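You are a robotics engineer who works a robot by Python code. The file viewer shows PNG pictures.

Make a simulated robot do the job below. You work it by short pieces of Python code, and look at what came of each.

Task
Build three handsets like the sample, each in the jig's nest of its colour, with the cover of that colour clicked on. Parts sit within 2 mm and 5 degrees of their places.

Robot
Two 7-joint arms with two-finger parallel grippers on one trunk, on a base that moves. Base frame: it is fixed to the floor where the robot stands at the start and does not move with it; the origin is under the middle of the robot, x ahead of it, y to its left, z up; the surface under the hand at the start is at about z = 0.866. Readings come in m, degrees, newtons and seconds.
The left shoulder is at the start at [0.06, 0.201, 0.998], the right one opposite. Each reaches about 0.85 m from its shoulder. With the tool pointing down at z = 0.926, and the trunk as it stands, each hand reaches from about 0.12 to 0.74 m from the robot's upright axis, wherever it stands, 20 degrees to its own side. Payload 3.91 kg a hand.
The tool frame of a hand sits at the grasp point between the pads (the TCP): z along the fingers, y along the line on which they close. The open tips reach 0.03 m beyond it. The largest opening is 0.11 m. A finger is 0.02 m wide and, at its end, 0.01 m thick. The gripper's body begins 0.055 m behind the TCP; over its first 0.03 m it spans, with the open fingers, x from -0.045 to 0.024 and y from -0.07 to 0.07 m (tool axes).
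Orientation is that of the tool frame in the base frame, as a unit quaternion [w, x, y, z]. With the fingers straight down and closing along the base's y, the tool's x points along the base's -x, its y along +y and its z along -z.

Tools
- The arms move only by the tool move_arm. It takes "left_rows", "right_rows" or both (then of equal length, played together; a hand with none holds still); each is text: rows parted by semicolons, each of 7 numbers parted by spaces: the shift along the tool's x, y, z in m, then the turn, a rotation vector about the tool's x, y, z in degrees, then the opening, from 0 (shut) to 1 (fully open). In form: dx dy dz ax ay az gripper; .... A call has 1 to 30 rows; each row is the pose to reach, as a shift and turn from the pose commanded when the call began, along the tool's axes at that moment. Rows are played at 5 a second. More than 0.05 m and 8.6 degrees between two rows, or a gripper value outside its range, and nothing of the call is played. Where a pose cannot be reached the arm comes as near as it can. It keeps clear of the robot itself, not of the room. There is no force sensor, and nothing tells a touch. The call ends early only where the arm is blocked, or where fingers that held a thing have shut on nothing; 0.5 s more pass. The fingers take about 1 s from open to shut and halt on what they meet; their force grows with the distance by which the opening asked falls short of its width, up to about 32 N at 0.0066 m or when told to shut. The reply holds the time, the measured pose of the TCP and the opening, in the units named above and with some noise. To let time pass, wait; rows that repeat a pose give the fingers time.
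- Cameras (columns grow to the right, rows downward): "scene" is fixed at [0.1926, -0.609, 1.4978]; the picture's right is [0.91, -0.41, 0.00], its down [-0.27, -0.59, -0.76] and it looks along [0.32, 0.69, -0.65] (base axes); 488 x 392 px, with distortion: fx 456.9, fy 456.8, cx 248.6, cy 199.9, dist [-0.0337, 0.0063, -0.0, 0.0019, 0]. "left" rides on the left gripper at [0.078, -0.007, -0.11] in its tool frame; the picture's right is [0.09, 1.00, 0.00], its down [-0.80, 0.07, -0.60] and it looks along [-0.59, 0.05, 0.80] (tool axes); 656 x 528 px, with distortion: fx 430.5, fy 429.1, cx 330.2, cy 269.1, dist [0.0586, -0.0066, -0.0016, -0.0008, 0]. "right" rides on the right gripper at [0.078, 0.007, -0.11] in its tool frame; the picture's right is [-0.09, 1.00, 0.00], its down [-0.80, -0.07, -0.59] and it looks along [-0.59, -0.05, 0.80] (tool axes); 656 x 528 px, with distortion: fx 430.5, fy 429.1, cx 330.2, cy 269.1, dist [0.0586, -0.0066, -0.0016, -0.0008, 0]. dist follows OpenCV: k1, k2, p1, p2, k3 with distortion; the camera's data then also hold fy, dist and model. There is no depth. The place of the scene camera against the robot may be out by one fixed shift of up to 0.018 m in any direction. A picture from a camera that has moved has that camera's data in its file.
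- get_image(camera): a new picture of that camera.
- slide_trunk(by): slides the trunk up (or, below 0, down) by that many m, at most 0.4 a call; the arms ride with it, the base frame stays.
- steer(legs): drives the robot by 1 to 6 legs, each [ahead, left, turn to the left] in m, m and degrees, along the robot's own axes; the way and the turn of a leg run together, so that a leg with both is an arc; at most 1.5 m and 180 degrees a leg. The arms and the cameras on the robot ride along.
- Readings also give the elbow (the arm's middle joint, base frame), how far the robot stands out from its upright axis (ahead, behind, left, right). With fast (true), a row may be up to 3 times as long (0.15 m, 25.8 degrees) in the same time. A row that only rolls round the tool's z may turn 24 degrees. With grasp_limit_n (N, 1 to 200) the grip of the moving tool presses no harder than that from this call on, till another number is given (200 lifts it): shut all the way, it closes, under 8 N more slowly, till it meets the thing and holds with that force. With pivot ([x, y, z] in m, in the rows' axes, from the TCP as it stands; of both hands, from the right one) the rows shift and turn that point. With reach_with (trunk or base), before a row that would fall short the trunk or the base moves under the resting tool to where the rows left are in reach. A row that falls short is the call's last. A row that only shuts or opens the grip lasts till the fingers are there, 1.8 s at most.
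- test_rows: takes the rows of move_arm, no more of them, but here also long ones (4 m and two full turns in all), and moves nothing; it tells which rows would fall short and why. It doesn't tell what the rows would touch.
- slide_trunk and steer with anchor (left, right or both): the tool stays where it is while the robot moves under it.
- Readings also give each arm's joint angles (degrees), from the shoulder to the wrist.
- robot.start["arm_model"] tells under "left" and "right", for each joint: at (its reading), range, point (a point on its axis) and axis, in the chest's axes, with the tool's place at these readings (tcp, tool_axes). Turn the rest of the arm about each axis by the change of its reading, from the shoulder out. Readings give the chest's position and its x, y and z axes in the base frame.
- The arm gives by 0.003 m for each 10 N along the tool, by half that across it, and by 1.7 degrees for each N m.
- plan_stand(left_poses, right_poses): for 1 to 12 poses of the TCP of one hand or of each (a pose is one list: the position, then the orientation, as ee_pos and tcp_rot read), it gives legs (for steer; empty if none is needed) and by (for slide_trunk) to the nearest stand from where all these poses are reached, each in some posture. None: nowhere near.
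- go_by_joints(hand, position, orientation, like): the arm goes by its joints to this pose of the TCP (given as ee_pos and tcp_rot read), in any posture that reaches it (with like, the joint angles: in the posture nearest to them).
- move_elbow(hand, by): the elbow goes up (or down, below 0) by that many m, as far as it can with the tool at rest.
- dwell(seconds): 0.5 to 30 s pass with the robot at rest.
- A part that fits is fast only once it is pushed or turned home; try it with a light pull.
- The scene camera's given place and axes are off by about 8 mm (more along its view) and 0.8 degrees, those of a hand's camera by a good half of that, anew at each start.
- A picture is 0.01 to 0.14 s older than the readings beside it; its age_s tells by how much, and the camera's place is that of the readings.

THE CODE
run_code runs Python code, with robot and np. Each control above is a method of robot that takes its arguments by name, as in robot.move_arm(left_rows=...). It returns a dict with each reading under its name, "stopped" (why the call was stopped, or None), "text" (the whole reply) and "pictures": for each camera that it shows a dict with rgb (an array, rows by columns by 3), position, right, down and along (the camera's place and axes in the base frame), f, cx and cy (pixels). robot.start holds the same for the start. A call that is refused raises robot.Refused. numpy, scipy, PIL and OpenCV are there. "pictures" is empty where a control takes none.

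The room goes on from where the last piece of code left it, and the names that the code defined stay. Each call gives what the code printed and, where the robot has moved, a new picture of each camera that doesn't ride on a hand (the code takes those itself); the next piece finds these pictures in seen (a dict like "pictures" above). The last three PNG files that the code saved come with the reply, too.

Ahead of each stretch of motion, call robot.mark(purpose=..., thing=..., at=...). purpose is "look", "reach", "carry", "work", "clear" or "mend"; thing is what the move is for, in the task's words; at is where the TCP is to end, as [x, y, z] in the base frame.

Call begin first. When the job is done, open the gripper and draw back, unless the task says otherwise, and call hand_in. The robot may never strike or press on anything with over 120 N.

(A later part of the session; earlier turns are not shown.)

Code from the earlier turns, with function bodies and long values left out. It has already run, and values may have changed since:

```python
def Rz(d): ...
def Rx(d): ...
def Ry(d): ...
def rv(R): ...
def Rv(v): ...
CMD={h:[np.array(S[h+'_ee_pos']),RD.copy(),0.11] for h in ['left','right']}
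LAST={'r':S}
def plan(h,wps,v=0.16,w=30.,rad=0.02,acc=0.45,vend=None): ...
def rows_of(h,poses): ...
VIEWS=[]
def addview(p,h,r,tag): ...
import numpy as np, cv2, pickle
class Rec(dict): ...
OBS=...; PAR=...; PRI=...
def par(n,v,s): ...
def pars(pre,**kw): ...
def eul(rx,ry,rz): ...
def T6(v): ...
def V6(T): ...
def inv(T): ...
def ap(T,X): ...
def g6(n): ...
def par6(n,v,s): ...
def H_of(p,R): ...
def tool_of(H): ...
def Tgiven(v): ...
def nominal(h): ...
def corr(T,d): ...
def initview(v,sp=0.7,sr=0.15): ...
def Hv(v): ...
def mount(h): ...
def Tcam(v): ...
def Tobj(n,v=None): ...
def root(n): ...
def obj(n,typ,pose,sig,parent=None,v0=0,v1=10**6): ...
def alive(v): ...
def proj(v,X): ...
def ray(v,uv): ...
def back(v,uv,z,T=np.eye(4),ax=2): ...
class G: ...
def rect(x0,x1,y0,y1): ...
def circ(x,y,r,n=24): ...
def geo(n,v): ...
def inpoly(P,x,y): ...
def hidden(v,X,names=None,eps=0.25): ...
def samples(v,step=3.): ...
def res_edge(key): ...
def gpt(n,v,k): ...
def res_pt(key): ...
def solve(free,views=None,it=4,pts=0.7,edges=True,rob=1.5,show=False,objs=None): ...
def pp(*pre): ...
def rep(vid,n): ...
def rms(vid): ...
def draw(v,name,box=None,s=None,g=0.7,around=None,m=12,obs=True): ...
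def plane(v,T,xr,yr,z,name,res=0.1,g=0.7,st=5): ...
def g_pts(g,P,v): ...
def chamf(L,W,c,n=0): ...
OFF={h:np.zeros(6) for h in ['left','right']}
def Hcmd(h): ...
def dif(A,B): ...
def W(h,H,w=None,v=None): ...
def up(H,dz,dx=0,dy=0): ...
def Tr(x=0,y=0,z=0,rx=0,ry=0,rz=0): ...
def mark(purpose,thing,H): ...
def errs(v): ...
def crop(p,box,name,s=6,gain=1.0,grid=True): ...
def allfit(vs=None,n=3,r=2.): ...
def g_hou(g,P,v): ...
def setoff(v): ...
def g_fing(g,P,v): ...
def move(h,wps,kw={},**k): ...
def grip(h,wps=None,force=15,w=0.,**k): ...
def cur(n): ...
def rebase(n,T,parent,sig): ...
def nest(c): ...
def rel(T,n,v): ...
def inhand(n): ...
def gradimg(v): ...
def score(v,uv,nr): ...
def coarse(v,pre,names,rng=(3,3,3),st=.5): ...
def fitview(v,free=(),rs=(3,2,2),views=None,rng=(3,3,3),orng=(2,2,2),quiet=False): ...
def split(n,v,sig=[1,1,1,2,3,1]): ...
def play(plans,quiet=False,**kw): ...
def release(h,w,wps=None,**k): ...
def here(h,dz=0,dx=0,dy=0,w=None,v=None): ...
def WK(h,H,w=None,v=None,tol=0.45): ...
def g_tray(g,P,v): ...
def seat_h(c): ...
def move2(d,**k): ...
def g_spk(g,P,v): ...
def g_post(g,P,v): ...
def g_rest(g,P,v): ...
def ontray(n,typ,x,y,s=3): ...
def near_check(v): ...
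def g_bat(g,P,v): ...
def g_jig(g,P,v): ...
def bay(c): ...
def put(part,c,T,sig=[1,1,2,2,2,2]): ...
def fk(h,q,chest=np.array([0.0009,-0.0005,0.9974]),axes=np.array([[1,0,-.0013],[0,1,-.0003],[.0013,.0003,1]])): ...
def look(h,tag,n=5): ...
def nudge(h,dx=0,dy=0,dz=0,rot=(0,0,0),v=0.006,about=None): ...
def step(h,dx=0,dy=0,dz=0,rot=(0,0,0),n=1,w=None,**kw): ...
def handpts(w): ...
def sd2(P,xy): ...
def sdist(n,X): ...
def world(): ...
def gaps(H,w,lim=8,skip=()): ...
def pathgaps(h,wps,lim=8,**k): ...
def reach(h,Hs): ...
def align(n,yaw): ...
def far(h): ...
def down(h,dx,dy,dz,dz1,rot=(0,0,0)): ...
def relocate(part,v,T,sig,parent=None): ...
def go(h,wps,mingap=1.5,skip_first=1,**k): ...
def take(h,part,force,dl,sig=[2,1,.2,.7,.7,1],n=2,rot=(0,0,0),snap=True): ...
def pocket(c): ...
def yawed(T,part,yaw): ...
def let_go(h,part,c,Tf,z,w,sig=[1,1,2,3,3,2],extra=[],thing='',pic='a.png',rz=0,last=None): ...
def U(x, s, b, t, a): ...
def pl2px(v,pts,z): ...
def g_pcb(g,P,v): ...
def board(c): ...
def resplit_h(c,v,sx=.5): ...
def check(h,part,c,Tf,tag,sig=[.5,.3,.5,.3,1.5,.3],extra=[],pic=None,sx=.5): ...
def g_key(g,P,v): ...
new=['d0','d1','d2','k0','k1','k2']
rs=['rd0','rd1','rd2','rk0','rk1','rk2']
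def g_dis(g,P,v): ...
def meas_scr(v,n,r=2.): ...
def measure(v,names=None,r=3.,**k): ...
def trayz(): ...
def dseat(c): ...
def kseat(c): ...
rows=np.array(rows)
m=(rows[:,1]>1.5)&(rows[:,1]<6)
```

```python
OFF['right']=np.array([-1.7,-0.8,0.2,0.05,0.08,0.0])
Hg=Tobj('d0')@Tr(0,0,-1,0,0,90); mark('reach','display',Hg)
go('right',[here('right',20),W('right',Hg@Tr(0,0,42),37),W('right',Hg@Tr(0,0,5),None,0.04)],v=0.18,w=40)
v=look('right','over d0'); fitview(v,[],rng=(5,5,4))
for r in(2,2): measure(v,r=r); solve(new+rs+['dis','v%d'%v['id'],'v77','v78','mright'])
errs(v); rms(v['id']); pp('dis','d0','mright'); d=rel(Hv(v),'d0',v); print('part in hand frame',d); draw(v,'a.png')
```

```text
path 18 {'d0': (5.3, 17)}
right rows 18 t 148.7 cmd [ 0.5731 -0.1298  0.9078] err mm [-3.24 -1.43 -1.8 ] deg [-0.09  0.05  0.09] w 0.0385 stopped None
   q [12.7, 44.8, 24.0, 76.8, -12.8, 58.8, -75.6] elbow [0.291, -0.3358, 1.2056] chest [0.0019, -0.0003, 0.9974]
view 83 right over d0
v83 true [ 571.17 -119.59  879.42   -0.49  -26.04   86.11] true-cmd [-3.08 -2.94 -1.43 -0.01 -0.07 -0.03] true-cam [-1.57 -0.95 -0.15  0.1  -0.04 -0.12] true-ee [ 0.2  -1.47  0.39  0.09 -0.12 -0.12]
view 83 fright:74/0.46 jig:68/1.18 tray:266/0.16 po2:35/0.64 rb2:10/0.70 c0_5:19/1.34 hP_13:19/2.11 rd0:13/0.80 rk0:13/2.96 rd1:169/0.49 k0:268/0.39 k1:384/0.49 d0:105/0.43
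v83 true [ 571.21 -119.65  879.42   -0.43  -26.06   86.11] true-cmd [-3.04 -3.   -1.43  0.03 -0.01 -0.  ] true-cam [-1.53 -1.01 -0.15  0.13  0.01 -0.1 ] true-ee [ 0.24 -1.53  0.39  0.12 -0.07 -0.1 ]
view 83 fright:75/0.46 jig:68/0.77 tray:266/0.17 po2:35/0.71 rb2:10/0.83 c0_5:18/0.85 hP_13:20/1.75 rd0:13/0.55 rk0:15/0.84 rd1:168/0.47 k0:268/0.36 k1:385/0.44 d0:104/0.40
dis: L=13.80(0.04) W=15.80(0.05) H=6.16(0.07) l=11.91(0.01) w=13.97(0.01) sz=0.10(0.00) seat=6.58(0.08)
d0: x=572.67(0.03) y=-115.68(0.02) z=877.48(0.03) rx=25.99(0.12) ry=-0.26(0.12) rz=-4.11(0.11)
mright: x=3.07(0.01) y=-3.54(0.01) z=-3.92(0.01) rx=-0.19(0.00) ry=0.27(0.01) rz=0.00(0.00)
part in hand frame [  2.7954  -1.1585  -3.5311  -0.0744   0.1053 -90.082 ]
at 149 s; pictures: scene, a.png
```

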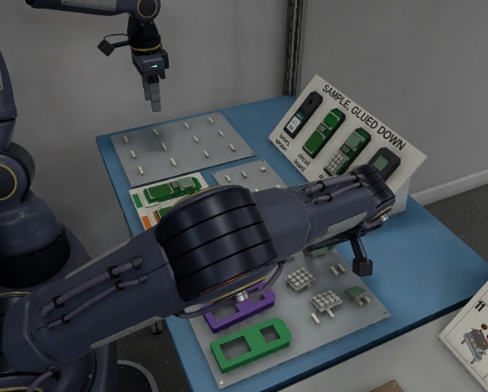

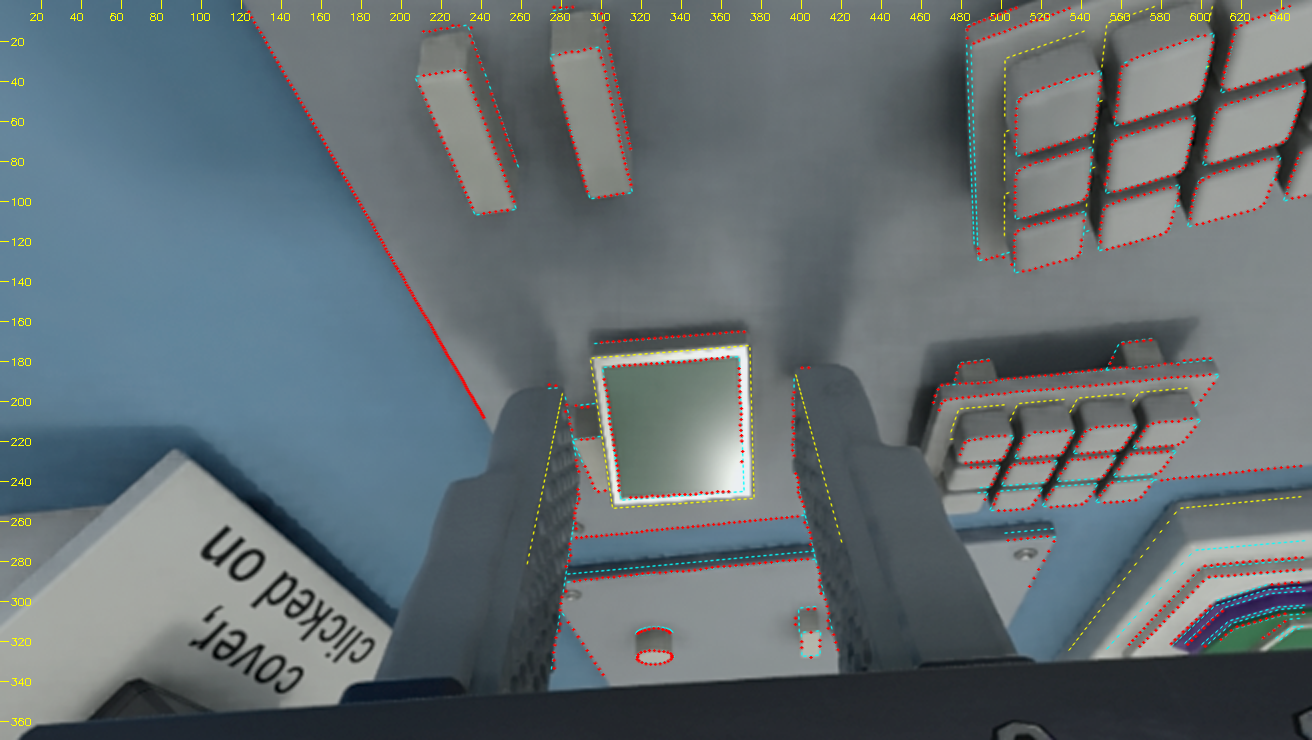

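```python
solve(lambda k:True,it=2); pp('mright','dis','d0','traym','rest'); errs(v); rms(v['id']); d=rel(Hv(v),'d0',v); print('part in hand frame',d)
dw=Hv(v)[:3,:3]@np.array([d[0]-.9,d[1]+.3,d[2]-1.0])
step('right',*dw,n=2)
v=look('right','at d0'); fitview(v,[]); d=rel(Hv(v),'d0',v); print('part in hand frame',d)
```

```text
mright: x=2.92(0.10) y=-3.50(0.07) z=-3.75(0.13) rx=-0.20(0.02) ry=0.24(0.03) rz=0.01(0.02)
dis: L=13.80(0.04) W=15.80(0.05) H=6.16(0.07) l=11.91(0.02) w=13.98(0.01) sz=0.10(0.00) seat=6.61(0.09)
d0: x=572.67(0.10) y=-115.66(0.10) z=877.53(0.11) rx=25.98(0.13) ry=-0.25(0.13) rz=-4.13(0.12)
traym: z=-9.23(0.03) t=2.50(0.11) lx0=-80.74(0.39) lx1=234.49(0.11) ly0=144.96(0.05) ly1=384.35(0.13) mx0=105.16(0.04) mx1=244.51(0.09) my0=-119.86(0.05) my1=119.76(0.05) rx0=-80.67(2.00) rx1=234.45(0.09) ry0=-384.54(0.15) ry1=-145.51(0.05)
rest: h=8.09(0.03)
v83 true [ 571.23 -119.46  879.3    -0.41  -26.03   86.1 ] true-cmd [-3.02 -2.81 -1.55 -0.    0.01 -0.  ] true-cam [-1.51 -0.83 -0.27  0.1   0.04 -0.1 ] true-ee [ 0.26 -1.34  0.27  0.09 -0.04 -0.09]
view 83 fright:75/0.50 jig:68/0.57 tray:266/0.17 po2:35/0.62 rb2:10/0.72 c0_5:18/0.41 hP_13:20/1.57 rd0:13/0.33 rk0:15/0.64 rd1:168/0.19 k0:268/0.32 k1:385/0.39 d0:104/0.40
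part in hand frame [  2.7251  -1.1575  -3.3026  -0.0557   0.0868 -90.0914]
right rows 2 t 149.3 cmd [ 0.5743 -0.1263  0.9047] err mm [-3.86 -0.98  0.25] deg [-0.09  0.05  0.09] w 0.0385 stopped None
   q [12.3, 45.2, 23.9, 76.7, -12.9, 58.5, -75.3] elbow [0.2939, -0.3311, 1.2051] chest [0.0019, -0.0002, 0.9974]
view 84 right at d0
v84 true [ 572.22 -115.77  877.58   -0.44  -26.05   86.1 ] true-cmd [-3.16 -2.58 -0.21  0.01 -0.02 -0.02] true-cam [-0.52 -0.88  0.05 -0.05  0.   -0.07] true-ee [ 0.75 -1.55 -0.44  0.1  -0.07 -0.11]
view 84 fright:75/0.50 jig:65/0.61 tray:265/0.24 po2:35/0.71 rb2:11/0.48 c0_5:20/0.38 hP_13:18/1.67 rd0:14/0.14 rk0:17/0.46 rd1:166/0.16 k0:286/0.39 k1:337/0.37 d0:107/0.35
part in hand frame [  0.11    -0.4419  -0.1122  -0.0674   0.121  -90.091 ]
at 149 s; pictures: scene
```

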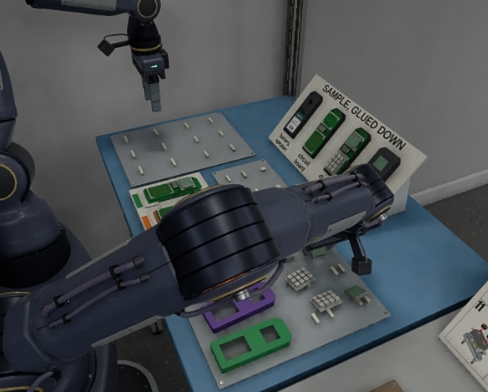

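```python
v=take('right','d0',10,(-1.,d[1],-1.1),sig=[2,1,.2,.4,.4,1],n=1)
assert 0.026<v['w']<0.029 and PAR[cur('d0')+'.z']>0.0
OFF['right']=np.array([-2.0,-1.6,-0.2,0.05,0.05,0.03])
Hp=dseat('O')@Tr(0,0,9.6,0,3.5,0)@inv(inhand('d0')); mark('carry','display',up(Hp,-2.3))
go('right',[here('right',36,dy=-6),W('right',up(Hp,22)),W('right',up(Hp,2.5),None,0.03)],v=0.18)
v,d=check('right','d0','O',dseat,'over dseat O',sig=[.5,.3,.15,.5,.5,.3],extra=['c1'],pic='a.png',sx=.3)
draw(v,'b.png',obs=False)
```

```text
right rows 2 t 150.8 cmd [ 0.5747 -0.1268  0.9033] err mm [-2.49 -0.24 -0.92] deg [-0.11  0.07  0.02] w 0.0275 stopped None
   q [12.2, 45.6, 23.7, 76.2, -13.0, 58.7, -75.3] elbow [0.2957, -0.3304, 1.2035] chest [0.0019, -0.0003, 0.9974]
view 85 right held d0
expected in hand [  0.96   0.     1.86   0.01  -0.01 -90.  ]
v85 true [ 573.72 -115.78  875.45   -0.27  -25.97   86.  ] true-cmd [-2.08 -2.14 -0.92 -0.06  0.14 -0.04] true-cam [-1.54 -0.79 -0.32 -0.02  0.06  0.03] true-ee [ 0.44 -1.85  0.03  0.05  0.06 -0.06]
view 85 fright:51/0.74 jig:57/0.66 tray:260/0.16 po2:35/0.80 c0_5:11/0.54 hP_13:14/1.63 rk0:17/0.56 rd1:174/0.21 k0:322/0.36 k1:363/0.44 d0_1:111/0.77
d0_1: x=0.05(0.10) y=0.02(0.03) z=1.73(0.17) rx=-0.83(0.37) ry=0.12(0.37) rz=-90.43(0.23)
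path 14 {'c1_5': (7.1, 13)}
right rows 14 t 153.9 cmd [0.4131 0.0906 0.9244] err mm [-0.58 -0.74  0.64] deg [ 0.23  0.27 -0.03] w 0.0274 stopped None
   q [-30.1, 47.8, 17.0, 84.5, -25.9, 67.6, -32.3] elbow [0.28, -0.1632, 1.2558] chest [0.0025, -0.0, 0.9984]
view 86 right over dseat O
v86 true [410.79  90.43 895.7    3.5   -0.98  90.2 ] true-cmd [-0.6  -0.64  1.28  0.15  0.29 -0.04] true-cam [-0.57 -1.1   1.43 -0.06  0.07 -0.12] true-ee [ 0.12 -0.02  0.64 -0.08  0.02 -0.01]
view 86 fright:44/0.76 jig:422/0.43 tray:31/1.44 rb0:68/0.40 rb1:75/0.34 rb2:3/1.59 c0_5:17/0.50 hP_13:104/0.81 hG_16:111/0.31 c2_8:82/0.19 hO_13:272/0.28 c1_6:380/0.23 d1_5:20/1.02 d0_2:114/0.49
d0_2: x=-0.45(0.08) y=0.00(0.03) z=1.65(0.14) rx=-3.52(0.30) ry=0.17(0.43) rz=-90.55(0.18)
hO_13: x=0.79(0.06) y=-0.38(0.04) z=8.12(0.03) rx=0.00(0.05) ry=0.01(0.05) rz=-0.14(0.07)
c1_6: x=0.67(0.04) y=-0.47(0.04) z=10.06(0.04) rx=0.04(0.05) ry=-0.00(0.04) rz=-0.11(0.05)
86 hO_13 top0:1/-0.21 top1:1/-0.64 top2:8/0.00 topb0:84/0.17 topb1:1/0.04 fl0:77/0.01 fl1:11/-0.75 fl2:14/0.45 flb0:75/0.10
==> part in target frame [ 1.46  0.52 13.48 -2.61  3.72 -0.11]  tips over housing 13.78
at 154 s; pictures: scene, a.png, b.png
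```

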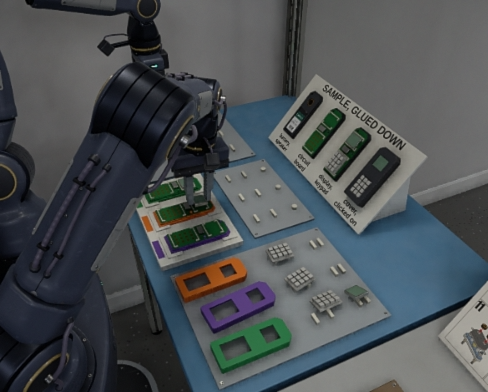

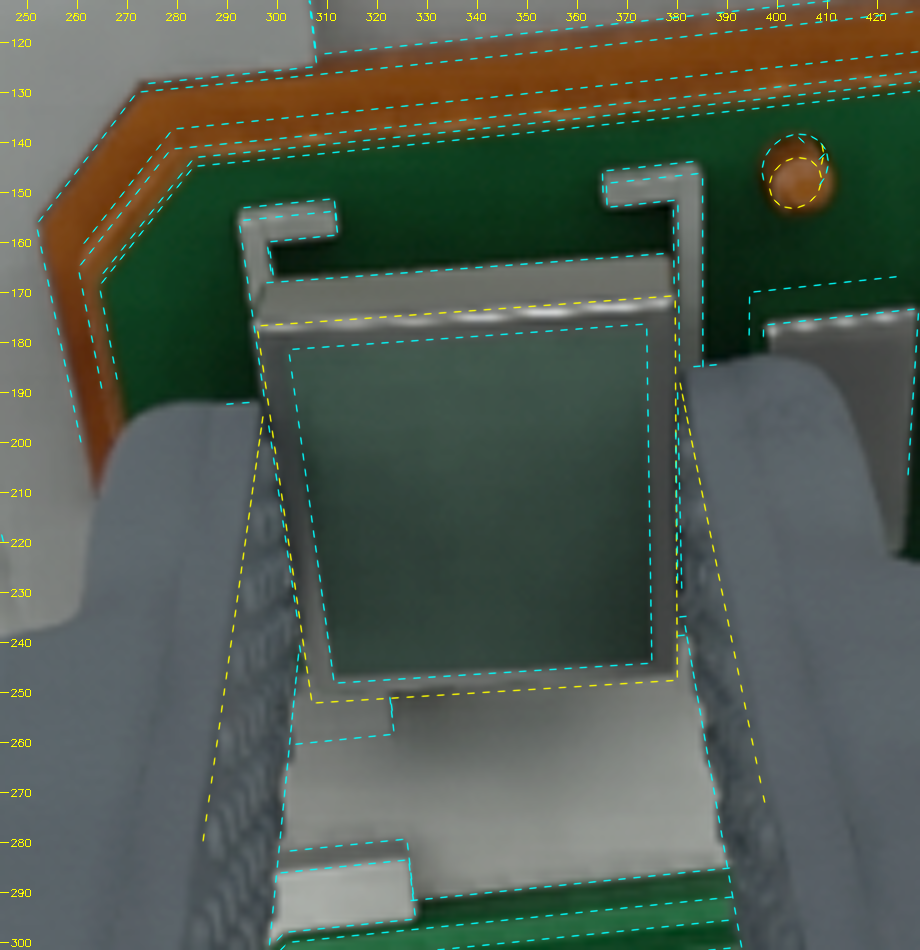

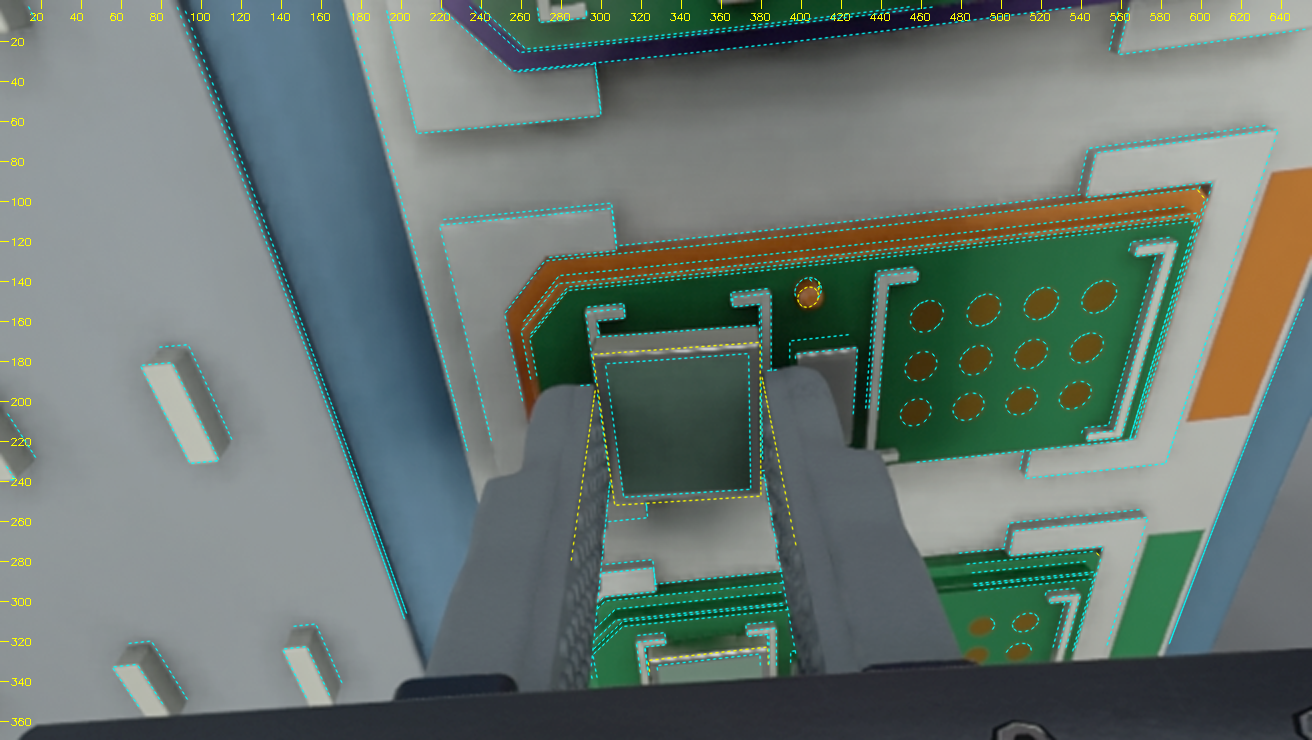

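```python
for n,i in(('d0_1',85),('d0_2',86)):
    PRI[n+'.rx']=(-2,5); PRI[n+'.z']=(1.7,1); PRI[n+'.x']=(0,3); PRI[n+'.rz']=(-90,.3)
    for r in(3,2,2): measure(VIEWS[i],[n],r=r); solve([n])
    pp(n); rep(i,n)
print(rel(dseat('O'),'d0',VIEWS[86]))
n='d1_5'; PRI[n+'.rx']=(0,.1); PRI[n+'.ry']=(0,.1)
for r in(3,2): measure(VIEWS[86],[n],r=r); solve([n,'c2_8'])
rep(86,n); rep(82,n); print(rel(dseat('G'),'d1',None))
draw(VIEWS[85],'a.png',around=['d0_1']); draw(VIEWS[86],'b.png',around=['d0_2'])
```

```text
d0_1: x=-0.49(0.17) y=0.01(0.03) z=1.72(0.32) rx=-5.82(0.29) ry=0.40(0.33) rz=-90.38(0.16)
85 d0_1 scr0:24/0.01 scr1:21/-0.04 scr2:21/0.04 scr3:16/-0.06 bot0:27/-0.21
d0_2: x=-0.98(0.16) y=-0.01(0.03) z=2.52(0.30) rx=-5.84(0.28) ry=0.73(0.38) rz=-90.45(0.16)
86 d0_2 scr0:24/0.00 scr1:22/0.03 scr2:21/-0.00 scr3:22/0.06 bot0:25/0.06
[ 1.5238 -0.0245 14.3335 -4.9221  4.2788  0.0051]
86 d1_5 scr0:17/-0.01 scr1:1/0.16 scr3:1/0.10 bot0:12/0.21
82 d1_5 scr0:19/-0.19 scr1:25/0.04 scr2:19/-0.20 scr3:27/0.04
[-0.2147  0.3982  6.0699 -0.0089 -0.0484  0.3115]
at 154 s; pictures: a.png, b.png
```

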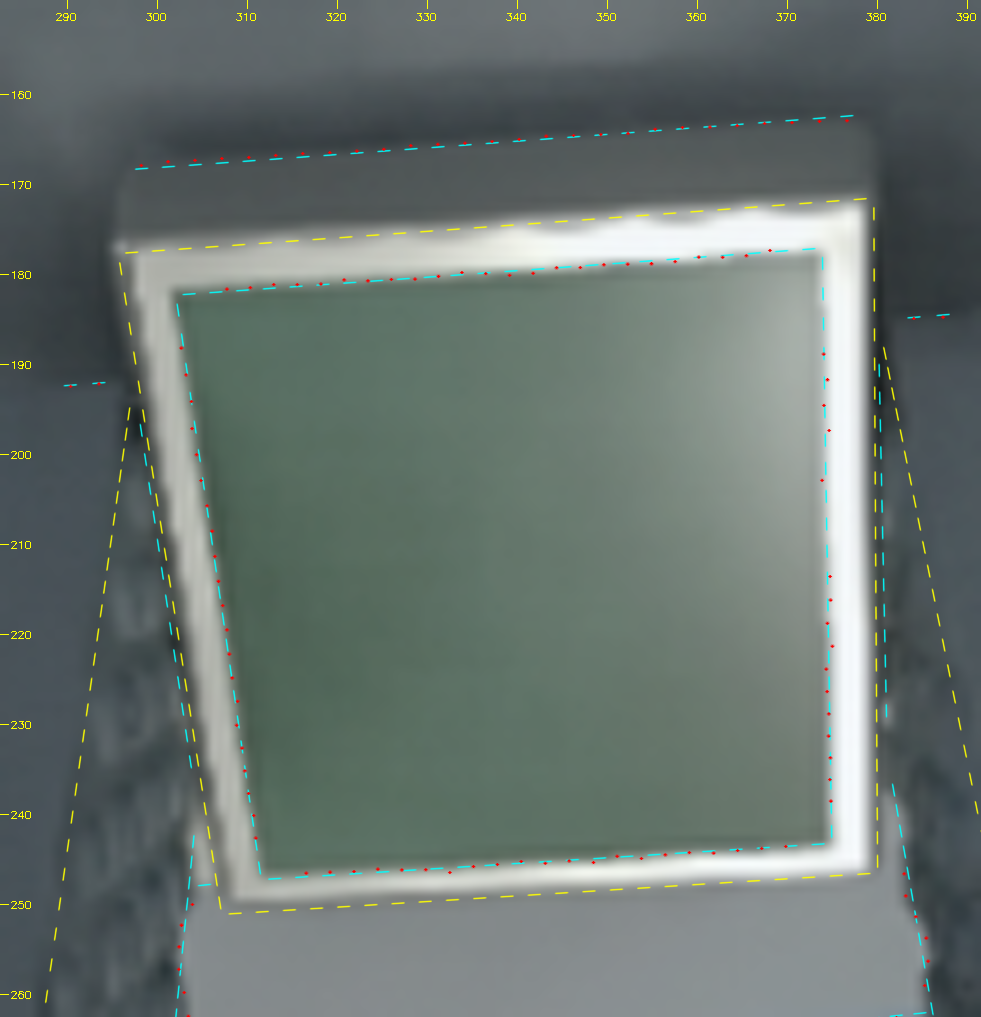

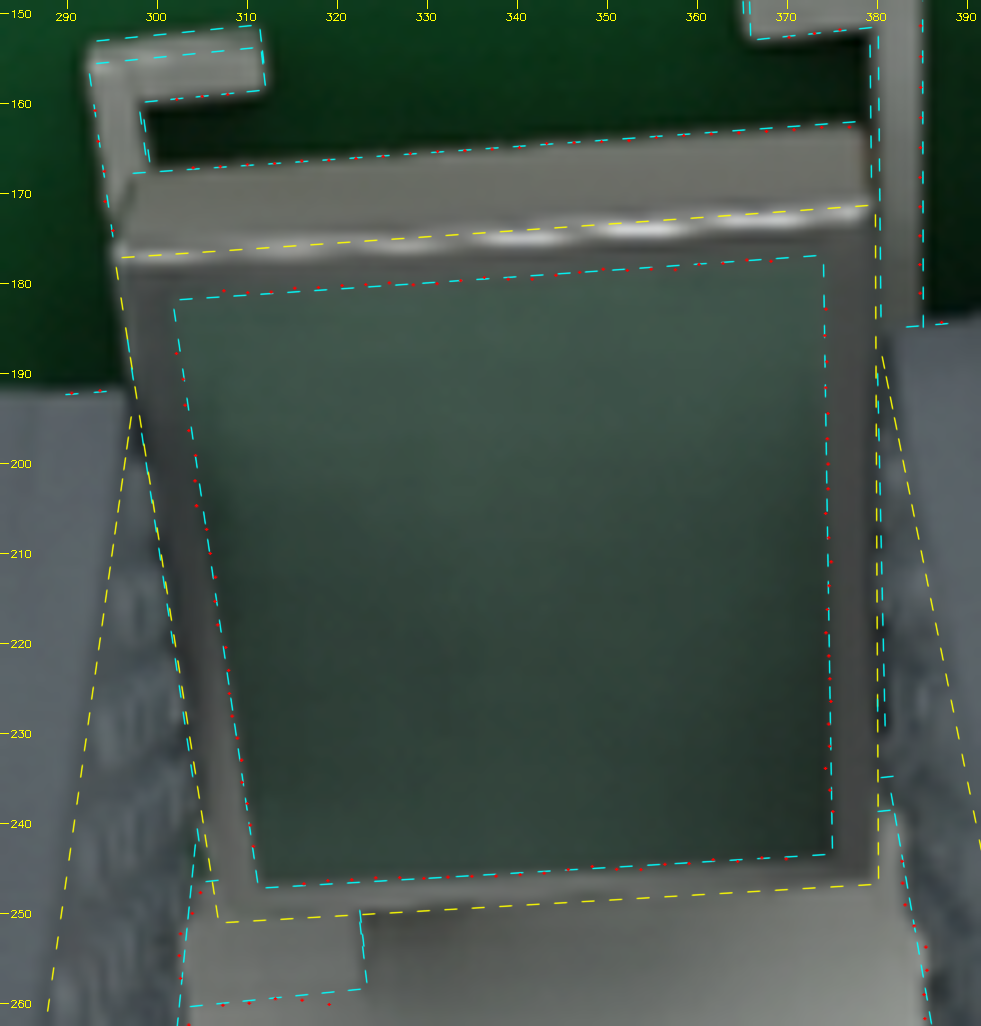

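```python
n='d0_2'; PRI[n+'.z']=(2.05,.05); solve([n]); v=VIEWS[86]; d=rel(dseat('O'),'d0',v); print(d)
def corners(d,L=13.8,Wd=15.8,t=6.1):
    C=ap(T6(d),np.array([[a*L,b*Wd,-t] for a,b in((1,1),(1,-1),(-1,1),(-1,-1))])); print('bottom centre',C.mean(0),'corner heights FL FR NL NR',np.round(C[:,2],2)); return C
C=corners(d); m=C.mean(0)
step('right',(-.5-m[0])*.75,(-.5-m[1])*.5,1.5-C[:,2].min())
v,d=check('right','d0','O',dseat,'rim dseat O',sig=[.5,.3,.08,2,.5,.3],extra=['c1'],sx=.3); C=corners(d); print(gaps(Hv(v),27.5))
```

```text
[ 1.5003  0.2252 13.8779 -4.6259  4.2271 -0.0231]
bottom centre [ 1.0519 -0.2666  7.8143] corner heights FL FR NL NR [ 5.53  8.07  7.56 10.1 ]
right rows 1 t 154.5 cmd [0.4119 0.0905 0.9203] err mm [-1.31  0.07  0.66] deg [0.31 0.19 0.13] w 0.0274 stopped None
   q [-30.1, 48.0, 16.9, 85.3, -26.1, 66.6, -32.0] elbow [0.2762, -0.1609, 1.2557] chest [0.0024, -0.0, 0.9984]
view 87 right rim dseat O
v87 true [409.06  90.31 890.69   3.53  -1.    90.25] true-cmd [-1.17 -0.65  0.3   0.17  0.31  0.01] true-cam [-0.37 -0.42  0.36 -0.08  0.11 -0.12] true-ee [ 0.24 -0.88 -0.37 -0.14  0.12 -0.12]
view 87 fright:36/0.85 jig:423/0.42 tray:57/1.32 rb0:54/0.81 rb1:66/0.25 c0_5:23/0.38 hP_13:118/0.65 hG_16:111/0.34 c2_8:61/0.13 hO_14:285/0.32 c1_7:411/0.23 d0_3:110/0.16
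d0_3: x=-0.73(0.05) y=-0.02(0.03) z=2.08(0.08) rx=-5.66(0.21) ry=1.02(0.38) rz=-90.56(0.16)
hO_14: x=0.82(0.06) y=-0.38(0.04) z=8.12(0.03) rx=0.00(0.05) ry=0.01(0.05) rz=-0.12(0.07)
c1_7: x=0.72(0.04) y=-0.45(0.04) z=10.11(0.04) rx=0.03(0.05) ry=0.05(0.04) rz=-0.01(0.05)
87 hO_14 top0:1/-0.07 top1:1/-0.48 top2:10/-0.01 topb0:89/0.25 fl0:79/0.05 fl1:11/-0.85 fl2:17/0.58 flb0:77/0.09
==> part in target frame [-0.28  0.02  8.87 -4.72  4.55 -0.16]  tips over housing 8.78
bottom centre [-0.761  -0.4841  2.81  ] corner heights FL FR NL NR [0.42 3.01 2.61 5.2 ]
{'s1_6': 7.9, 'hO_14': 1.6, 'c1_7': 0.9}
at 154 s; pictures: scene
```

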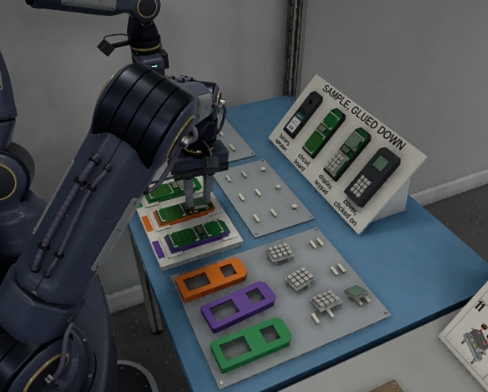

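```python
import inspect
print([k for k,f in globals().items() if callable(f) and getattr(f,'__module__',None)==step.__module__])
print(v['id'],d); C=corners(d)
print(CMD['right'], LAST['r']['text'][:1500])
draw(v,'a.png',around=[cur('d0')],m=60,obs=False)
print(gaps(up(Hv(v),-0.7,1.1,0.8),27.4))
```

```text
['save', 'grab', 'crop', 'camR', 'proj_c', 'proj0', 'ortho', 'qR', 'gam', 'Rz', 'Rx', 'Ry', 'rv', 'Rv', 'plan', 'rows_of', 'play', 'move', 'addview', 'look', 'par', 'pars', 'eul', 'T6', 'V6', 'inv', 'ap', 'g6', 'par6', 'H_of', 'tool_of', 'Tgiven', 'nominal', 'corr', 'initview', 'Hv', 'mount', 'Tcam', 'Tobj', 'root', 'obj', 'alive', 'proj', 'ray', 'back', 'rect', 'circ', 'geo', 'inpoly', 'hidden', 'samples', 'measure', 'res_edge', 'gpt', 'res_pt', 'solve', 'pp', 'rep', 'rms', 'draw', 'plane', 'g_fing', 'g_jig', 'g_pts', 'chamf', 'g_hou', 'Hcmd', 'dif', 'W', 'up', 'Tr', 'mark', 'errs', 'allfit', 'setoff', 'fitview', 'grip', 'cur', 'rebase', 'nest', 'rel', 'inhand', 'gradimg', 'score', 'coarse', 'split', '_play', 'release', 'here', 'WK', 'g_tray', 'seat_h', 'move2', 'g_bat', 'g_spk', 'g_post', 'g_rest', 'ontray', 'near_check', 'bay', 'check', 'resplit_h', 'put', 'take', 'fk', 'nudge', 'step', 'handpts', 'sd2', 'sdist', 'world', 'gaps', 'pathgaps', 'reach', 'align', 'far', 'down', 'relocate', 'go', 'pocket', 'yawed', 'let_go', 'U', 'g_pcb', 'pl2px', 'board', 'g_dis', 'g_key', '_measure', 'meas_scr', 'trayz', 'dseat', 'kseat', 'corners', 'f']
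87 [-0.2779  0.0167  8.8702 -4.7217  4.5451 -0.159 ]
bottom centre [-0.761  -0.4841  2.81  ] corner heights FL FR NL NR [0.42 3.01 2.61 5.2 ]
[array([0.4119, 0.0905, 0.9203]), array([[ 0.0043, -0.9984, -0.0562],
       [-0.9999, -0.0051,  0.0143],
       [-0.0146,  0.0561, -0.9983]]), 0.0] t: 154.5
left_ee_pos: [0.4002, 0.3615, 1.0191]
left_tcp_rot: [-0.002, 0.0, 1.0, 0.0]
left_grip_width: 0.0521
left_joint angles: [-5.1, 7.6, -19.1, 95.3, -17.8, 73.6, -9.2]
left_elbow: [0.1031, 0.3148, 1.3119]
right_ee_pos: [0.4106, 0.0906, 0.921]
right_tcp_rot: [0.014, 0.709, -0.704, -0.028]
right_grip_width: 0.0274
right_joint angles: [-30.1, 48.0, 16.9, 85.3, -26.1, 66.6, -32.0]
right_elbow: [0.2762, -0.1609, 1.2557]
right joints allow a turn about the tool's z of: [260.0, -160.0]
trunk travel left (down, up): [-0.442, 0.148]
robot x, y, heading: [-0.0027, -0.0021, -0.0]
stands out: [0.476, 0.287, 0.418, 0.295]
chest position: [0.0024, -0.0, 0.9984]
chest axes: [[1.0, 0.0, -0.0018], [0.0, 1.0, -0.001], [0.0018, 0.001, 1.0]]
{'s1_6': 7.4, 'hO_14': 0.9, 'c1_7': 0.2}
at 154 s; pictures: a.png
```

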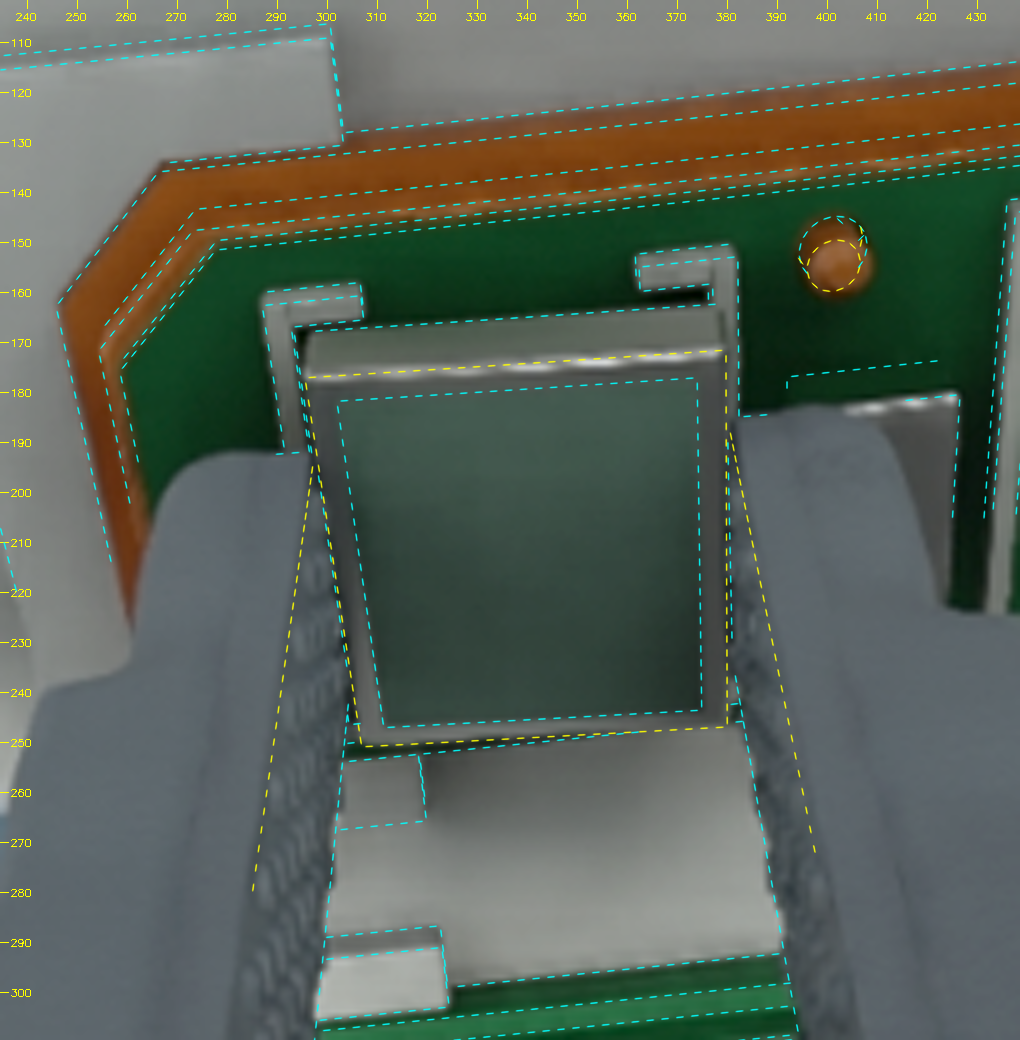

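```python
mark('carry','display',up(Hcmd('right'),-.4,1.0,.75))
step('right',1.0,.75,-.4)
v,d=check('right','d0','O',dseat,'d0 slid',sig=[.5,.3,.08,2,.5,.3],extra=['c1'],sx=.3,pic='a.png'); C=corners(d); print(gaps(Hv(v),27.4))
```

```text
right rows 1 t 154.9 cmd [0.4129 0.0913 0.9199] err mm [-2.41  1.52  2.36] deg [ 0.31  0.19 -0.04] w 0.0274 stopped None
   q [-30.2, 48.2, 16.9, 85.1, -26.0, 66.7, -32.0] elbow [0.2795, -0.1606, 1.2557] chest [0.0024, -0.0, 0.9984]
view 88 right d0 slid
v88 true [409.16  91.47 890.99   3.53  -1.    90.24] true-cmd [-2.07 -0.24  1.    0.17  0.31 -0.  ] true-cam [-0.98 -0.5   1.34 -0.1   0.11 -0.12] true-ee [ 0.45 -1.92 -1.37 -0.14  0.12  0.03]
view 88 fright:40/0.80 jig:422/0.32 tray:53/1.31 rb0:60/0.58 rb1:67/0.22 c0_5:10/0.28 hP_13:103/0.72 hG_16:110/0.30 c2_8:64/0.21 hO_15:286/0.28 c1_8:394/0.22 d0_4:111/0.20
d0_4: x=-0.78(0.05) y=-0.01(0.03) z=2.10(0.08) rx=-5.76(0.21) ry=1.14(0.37) rz=-90.59(0.17)
hO_15: x=0.80(0.06) y=-0.40(0.04) z=8.12(0.03) rx=-0.00(0.05) ry=0.01(0.05) rz=-0.07(0.07)
c1_8: x=0.77(0.04) y=-0.55(0.04) z=10.12(0.04) rx=0.03(0.05) ry=0.06(0.04) rz=-0.07(0.05)
88 hO_15 top0:1/1.04 top1:1/-0.53 top2:10/0.02 topb0:88/0.43 topb1:1/0.57 fl0:79/-0.04 fl1:11/-0.97 fl2:18/0.65 flb0:77/0.06
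==> part in target frame [-0.24  1.26  9.19 -4.82  4.66 -0.13]  tips over housing 9.08
bottom centre [-0.7339  0.7495  3.1349] corner heights FL FR NL NR [0.69 3.34 2.93 5.58]
{'hO_15': 1.8, 'c1_8': 1.2}
at 155 s; pictures: scene, a.png
```

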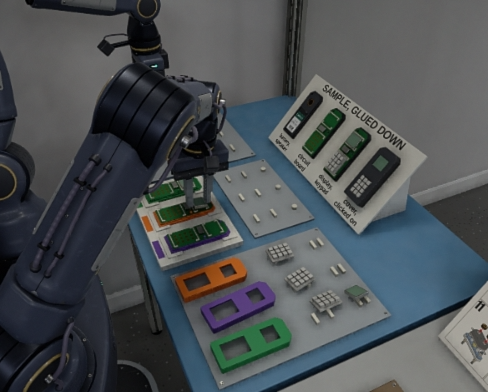

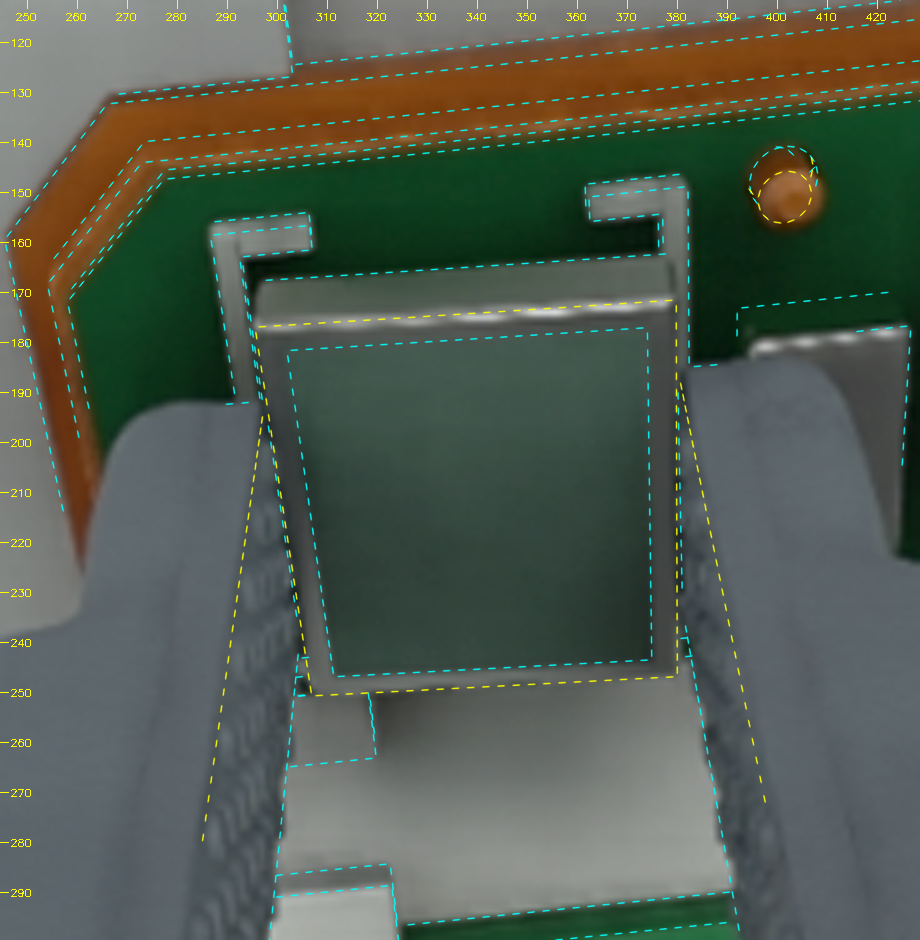

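```python
step('right',.8,-.2,-.7)
v,d=check('right','d0','O',dseat,'d0 slid2',sig=[.5,.3,.08,2,.5,.3],extra=['c1'],sx=.3,pic='a.png'); C=corners(d); print(gaps(Hv(v),27.4))
```

```text
right rows 1 t 155.5 cmd [0.4137 0.0911 0.9192] err mm [-1.51 -0.58  1.46] deg [0.31 0.19 0.13] w 0.0274 stopped None
   q [-30.1, 48.2, 16.9, 85.2, -26.1, 66.5, -32.0] elbow [0.2778, -0.159, 1.2556] chest [0.0024, -0.0, 0.9984]
view 89 right d0 slid2
v89 true [409.55  91.15 889.75   3.54  -1.02  90.25] true-cmd [-2.48 -0.35  0.46  0.18  0.33  0.01] true-cam [-0.24 -1.35  0.44 -0.05  0.07  0.01] true-ee [-0.87  0.07 -1.01 -0.13  0.14 -0.12]
view 89 fright:39/0.84 jig:423/0.30 tray:60/1.33 rb0:54/0.80 rb1:66/0.25 c0_5:9/0.15 hP_13:113/0.70 hG_16:112/0.37 c2_8:79/0.23 hO_16:286/0.31 c1_9:431/0.24 d0_5:110/0.21
d0_5: x=-0.76(0.05) y=-0.01(0.03) z=2.12(0.08) rx=-5.62(0.21) ry=1.25(0.38) rz=-90.58(0.18)
hO_16: x=0.82(0.06) y=-0.40(0.04) z=8.12(0.03) rx=0.00(0.05) ry=0.01(0.05) rz=-0.16(0.07)
c1_9: x=0.78(0.04) y=-0.49(0.04) z=10.11(0.04) rx=0.02(0.05) ry=0.07(0.04) rz=-0.04(0.04)
89 hO_16 top0:1/-0.26 top1:1/-0.50 top2:9/0.10 topb0:89/0.09 topb1:1/0.22 fl0:79/0.05 fl1:11/-0.78 fl2:17/0.52 flb0:78/0.11
==> part in target frame [ 0.13  0.89  7.98 -4.66  4.77 -0.13]  tips over housing 7.84
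bottom centre [-0.3737  0.3977  1.9198] corner heights FL FR NL NR [-0.51  2.05  1.79  4.35]
{'s1_6': 7.0, 'hO_16': 0.7, 'c1_9': -0.0}
at 156 s; pictures: scene, a.png
```

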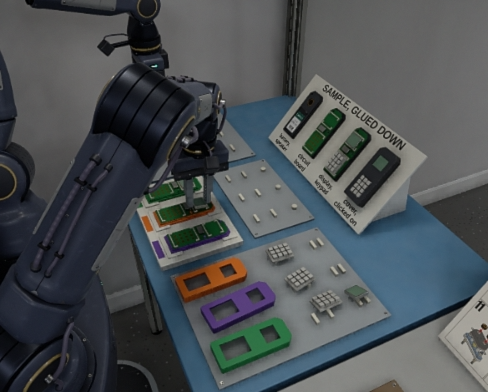

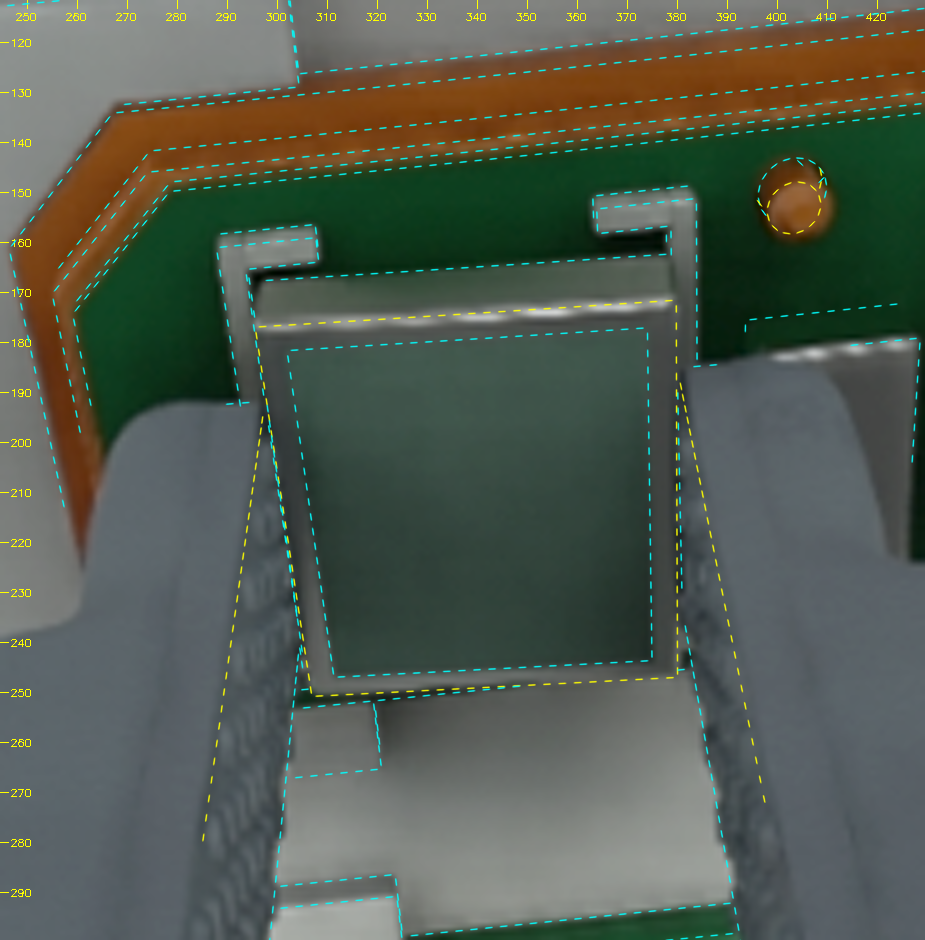

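```python
print(gaps(Hv(v),33))
v,d=let_go('right','d0','O',dseat,6.1,33,[1,1,1,2,2,2],['c1'],'display'); C=corners(d)
```

```text
{'hO_16': 0.7, 'c1_9': -0.0}
right rows 1 t 156.3 cmd [0.4137 0.0911 0.9192] err mm [-1.51 -0.58  1.76] deg [ 0.06  0.11 -0.11] w 0.0335 stopped None
   q [-30.3, 48.2, 16.8, 85.1, -26.2, 66.6, -31.9] elbow [0.2766, -0.1576, 1.2535] chest [0.0024, -0.0, 0.9984]
view 90 right released d0
v90 true [409.58  91.12 889.98   3.36  -0.88  90.24] true-cmd [-2.45 -0.39  0.69  0.04  0.15 -0.01] true-cam [ 0.2  -0.23 -0.58 -0.09  0.14 -0.08] true-ee [-0.88  0.15 -1.08 -0.02  0.04  0.1 ]
view 90 fright:76/0.61 jig:436/0.37 tray:50/1.44 rb0:54/1.07 rb1:67/0.27 c0_5:11/0.38 hP_13:112/0.77 hG_16:120/0.37 c2_8:72/0.22 hO_17:326/0.36 c1_10:450/0.24 d0_6:103/0.22
==> released part in target frame [ 0.39  0.35  6.38 -0.64 -0.13 -0.06]
90 d0_6 scr0:23/0.02 scr1:23/0.01 scr2:21/-0.03 scr3:23/-0.01 bot0:13/0.40
bottom centre [0.4079 0.2831 0.2816] corner heights FL FR NL NR [0.13 0.49 0.07 0.43]
at 156 s; pictures: scene, a.png
```

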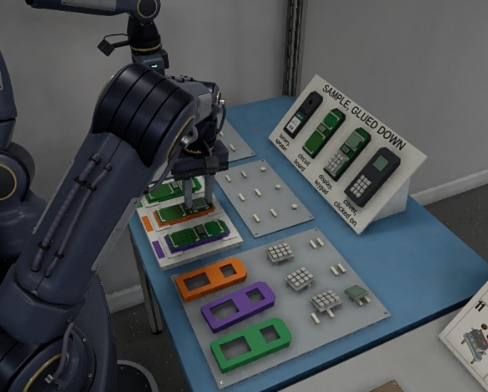

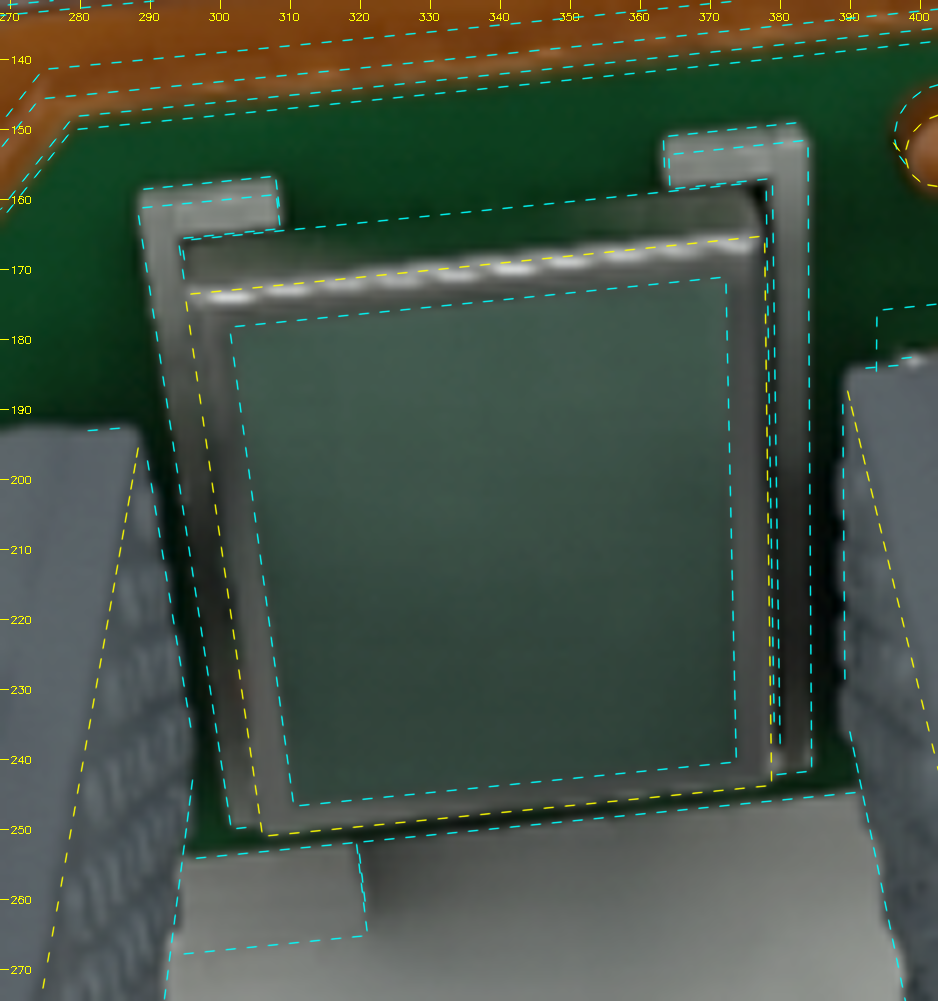

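```python
G2=Tobj(cur('d2'))@Tr(0,0,-1,0,0,90); print(V6(G2), V6(Tobj(cur('d2'))))
print(gaps(G2,37),gaps(G2,27.5),gaps(G2@Tr(0,0,5),37))
print([ (n,np.round(V6(Tobj(n)),1)) for n in world() if np.linalg.norm(Tobj(n)[:2,3]-G2[:2,3])<70])
print(OFF)
wps=[here('right',25),W('right',up(T6([470,-40,935,-10,0,90]),0),37),W('right',G2@Tr(0,0,35),37),W('right',G2@Tr(0,0,5),37)]
print(pathgaps('right',wps)); print(reach('right',[G2@Tr(0,0,35),G2]))
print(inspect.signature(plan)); 
vs=[q for q in VIEWS if (q['id'],cur('d2')) in OBS]; print([(q['id'],q['tag']) for q in vs] if 'tag' in VIEWS[1] else [q['id'] for q in vs])
draw(vs[-1],'a.png',around=[cur('d2')],m=40,obs=False)
```

```text
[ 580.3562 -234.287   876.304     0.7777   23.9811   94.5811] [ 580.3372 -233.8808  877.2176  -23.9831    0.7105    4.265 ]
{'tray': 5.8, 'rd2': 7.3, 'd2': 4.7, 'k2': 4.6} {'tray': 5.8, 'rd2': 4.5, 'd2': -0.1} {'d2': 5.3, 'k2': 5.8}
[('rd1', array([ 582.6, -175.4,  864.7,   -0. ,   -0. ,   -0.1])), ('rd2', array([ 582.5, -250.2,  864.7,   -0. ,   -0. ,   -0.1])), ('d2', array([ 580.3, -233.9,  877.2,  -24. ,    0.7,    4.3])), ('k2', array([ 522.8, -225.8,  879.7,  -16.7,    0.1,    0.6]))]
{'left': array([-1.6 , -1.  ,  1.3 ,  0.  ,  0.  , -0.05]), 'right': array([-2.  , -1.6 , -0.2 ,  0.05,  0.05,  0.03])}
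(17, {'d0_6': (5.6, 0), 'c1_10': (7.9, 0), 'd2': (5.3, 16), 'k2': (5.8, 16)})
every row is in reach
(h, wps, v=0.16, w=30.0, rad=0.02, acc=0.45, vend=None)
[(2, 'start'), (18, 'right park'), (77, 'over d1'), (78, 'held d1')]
at 156 s; pictures: scene, a.png
```

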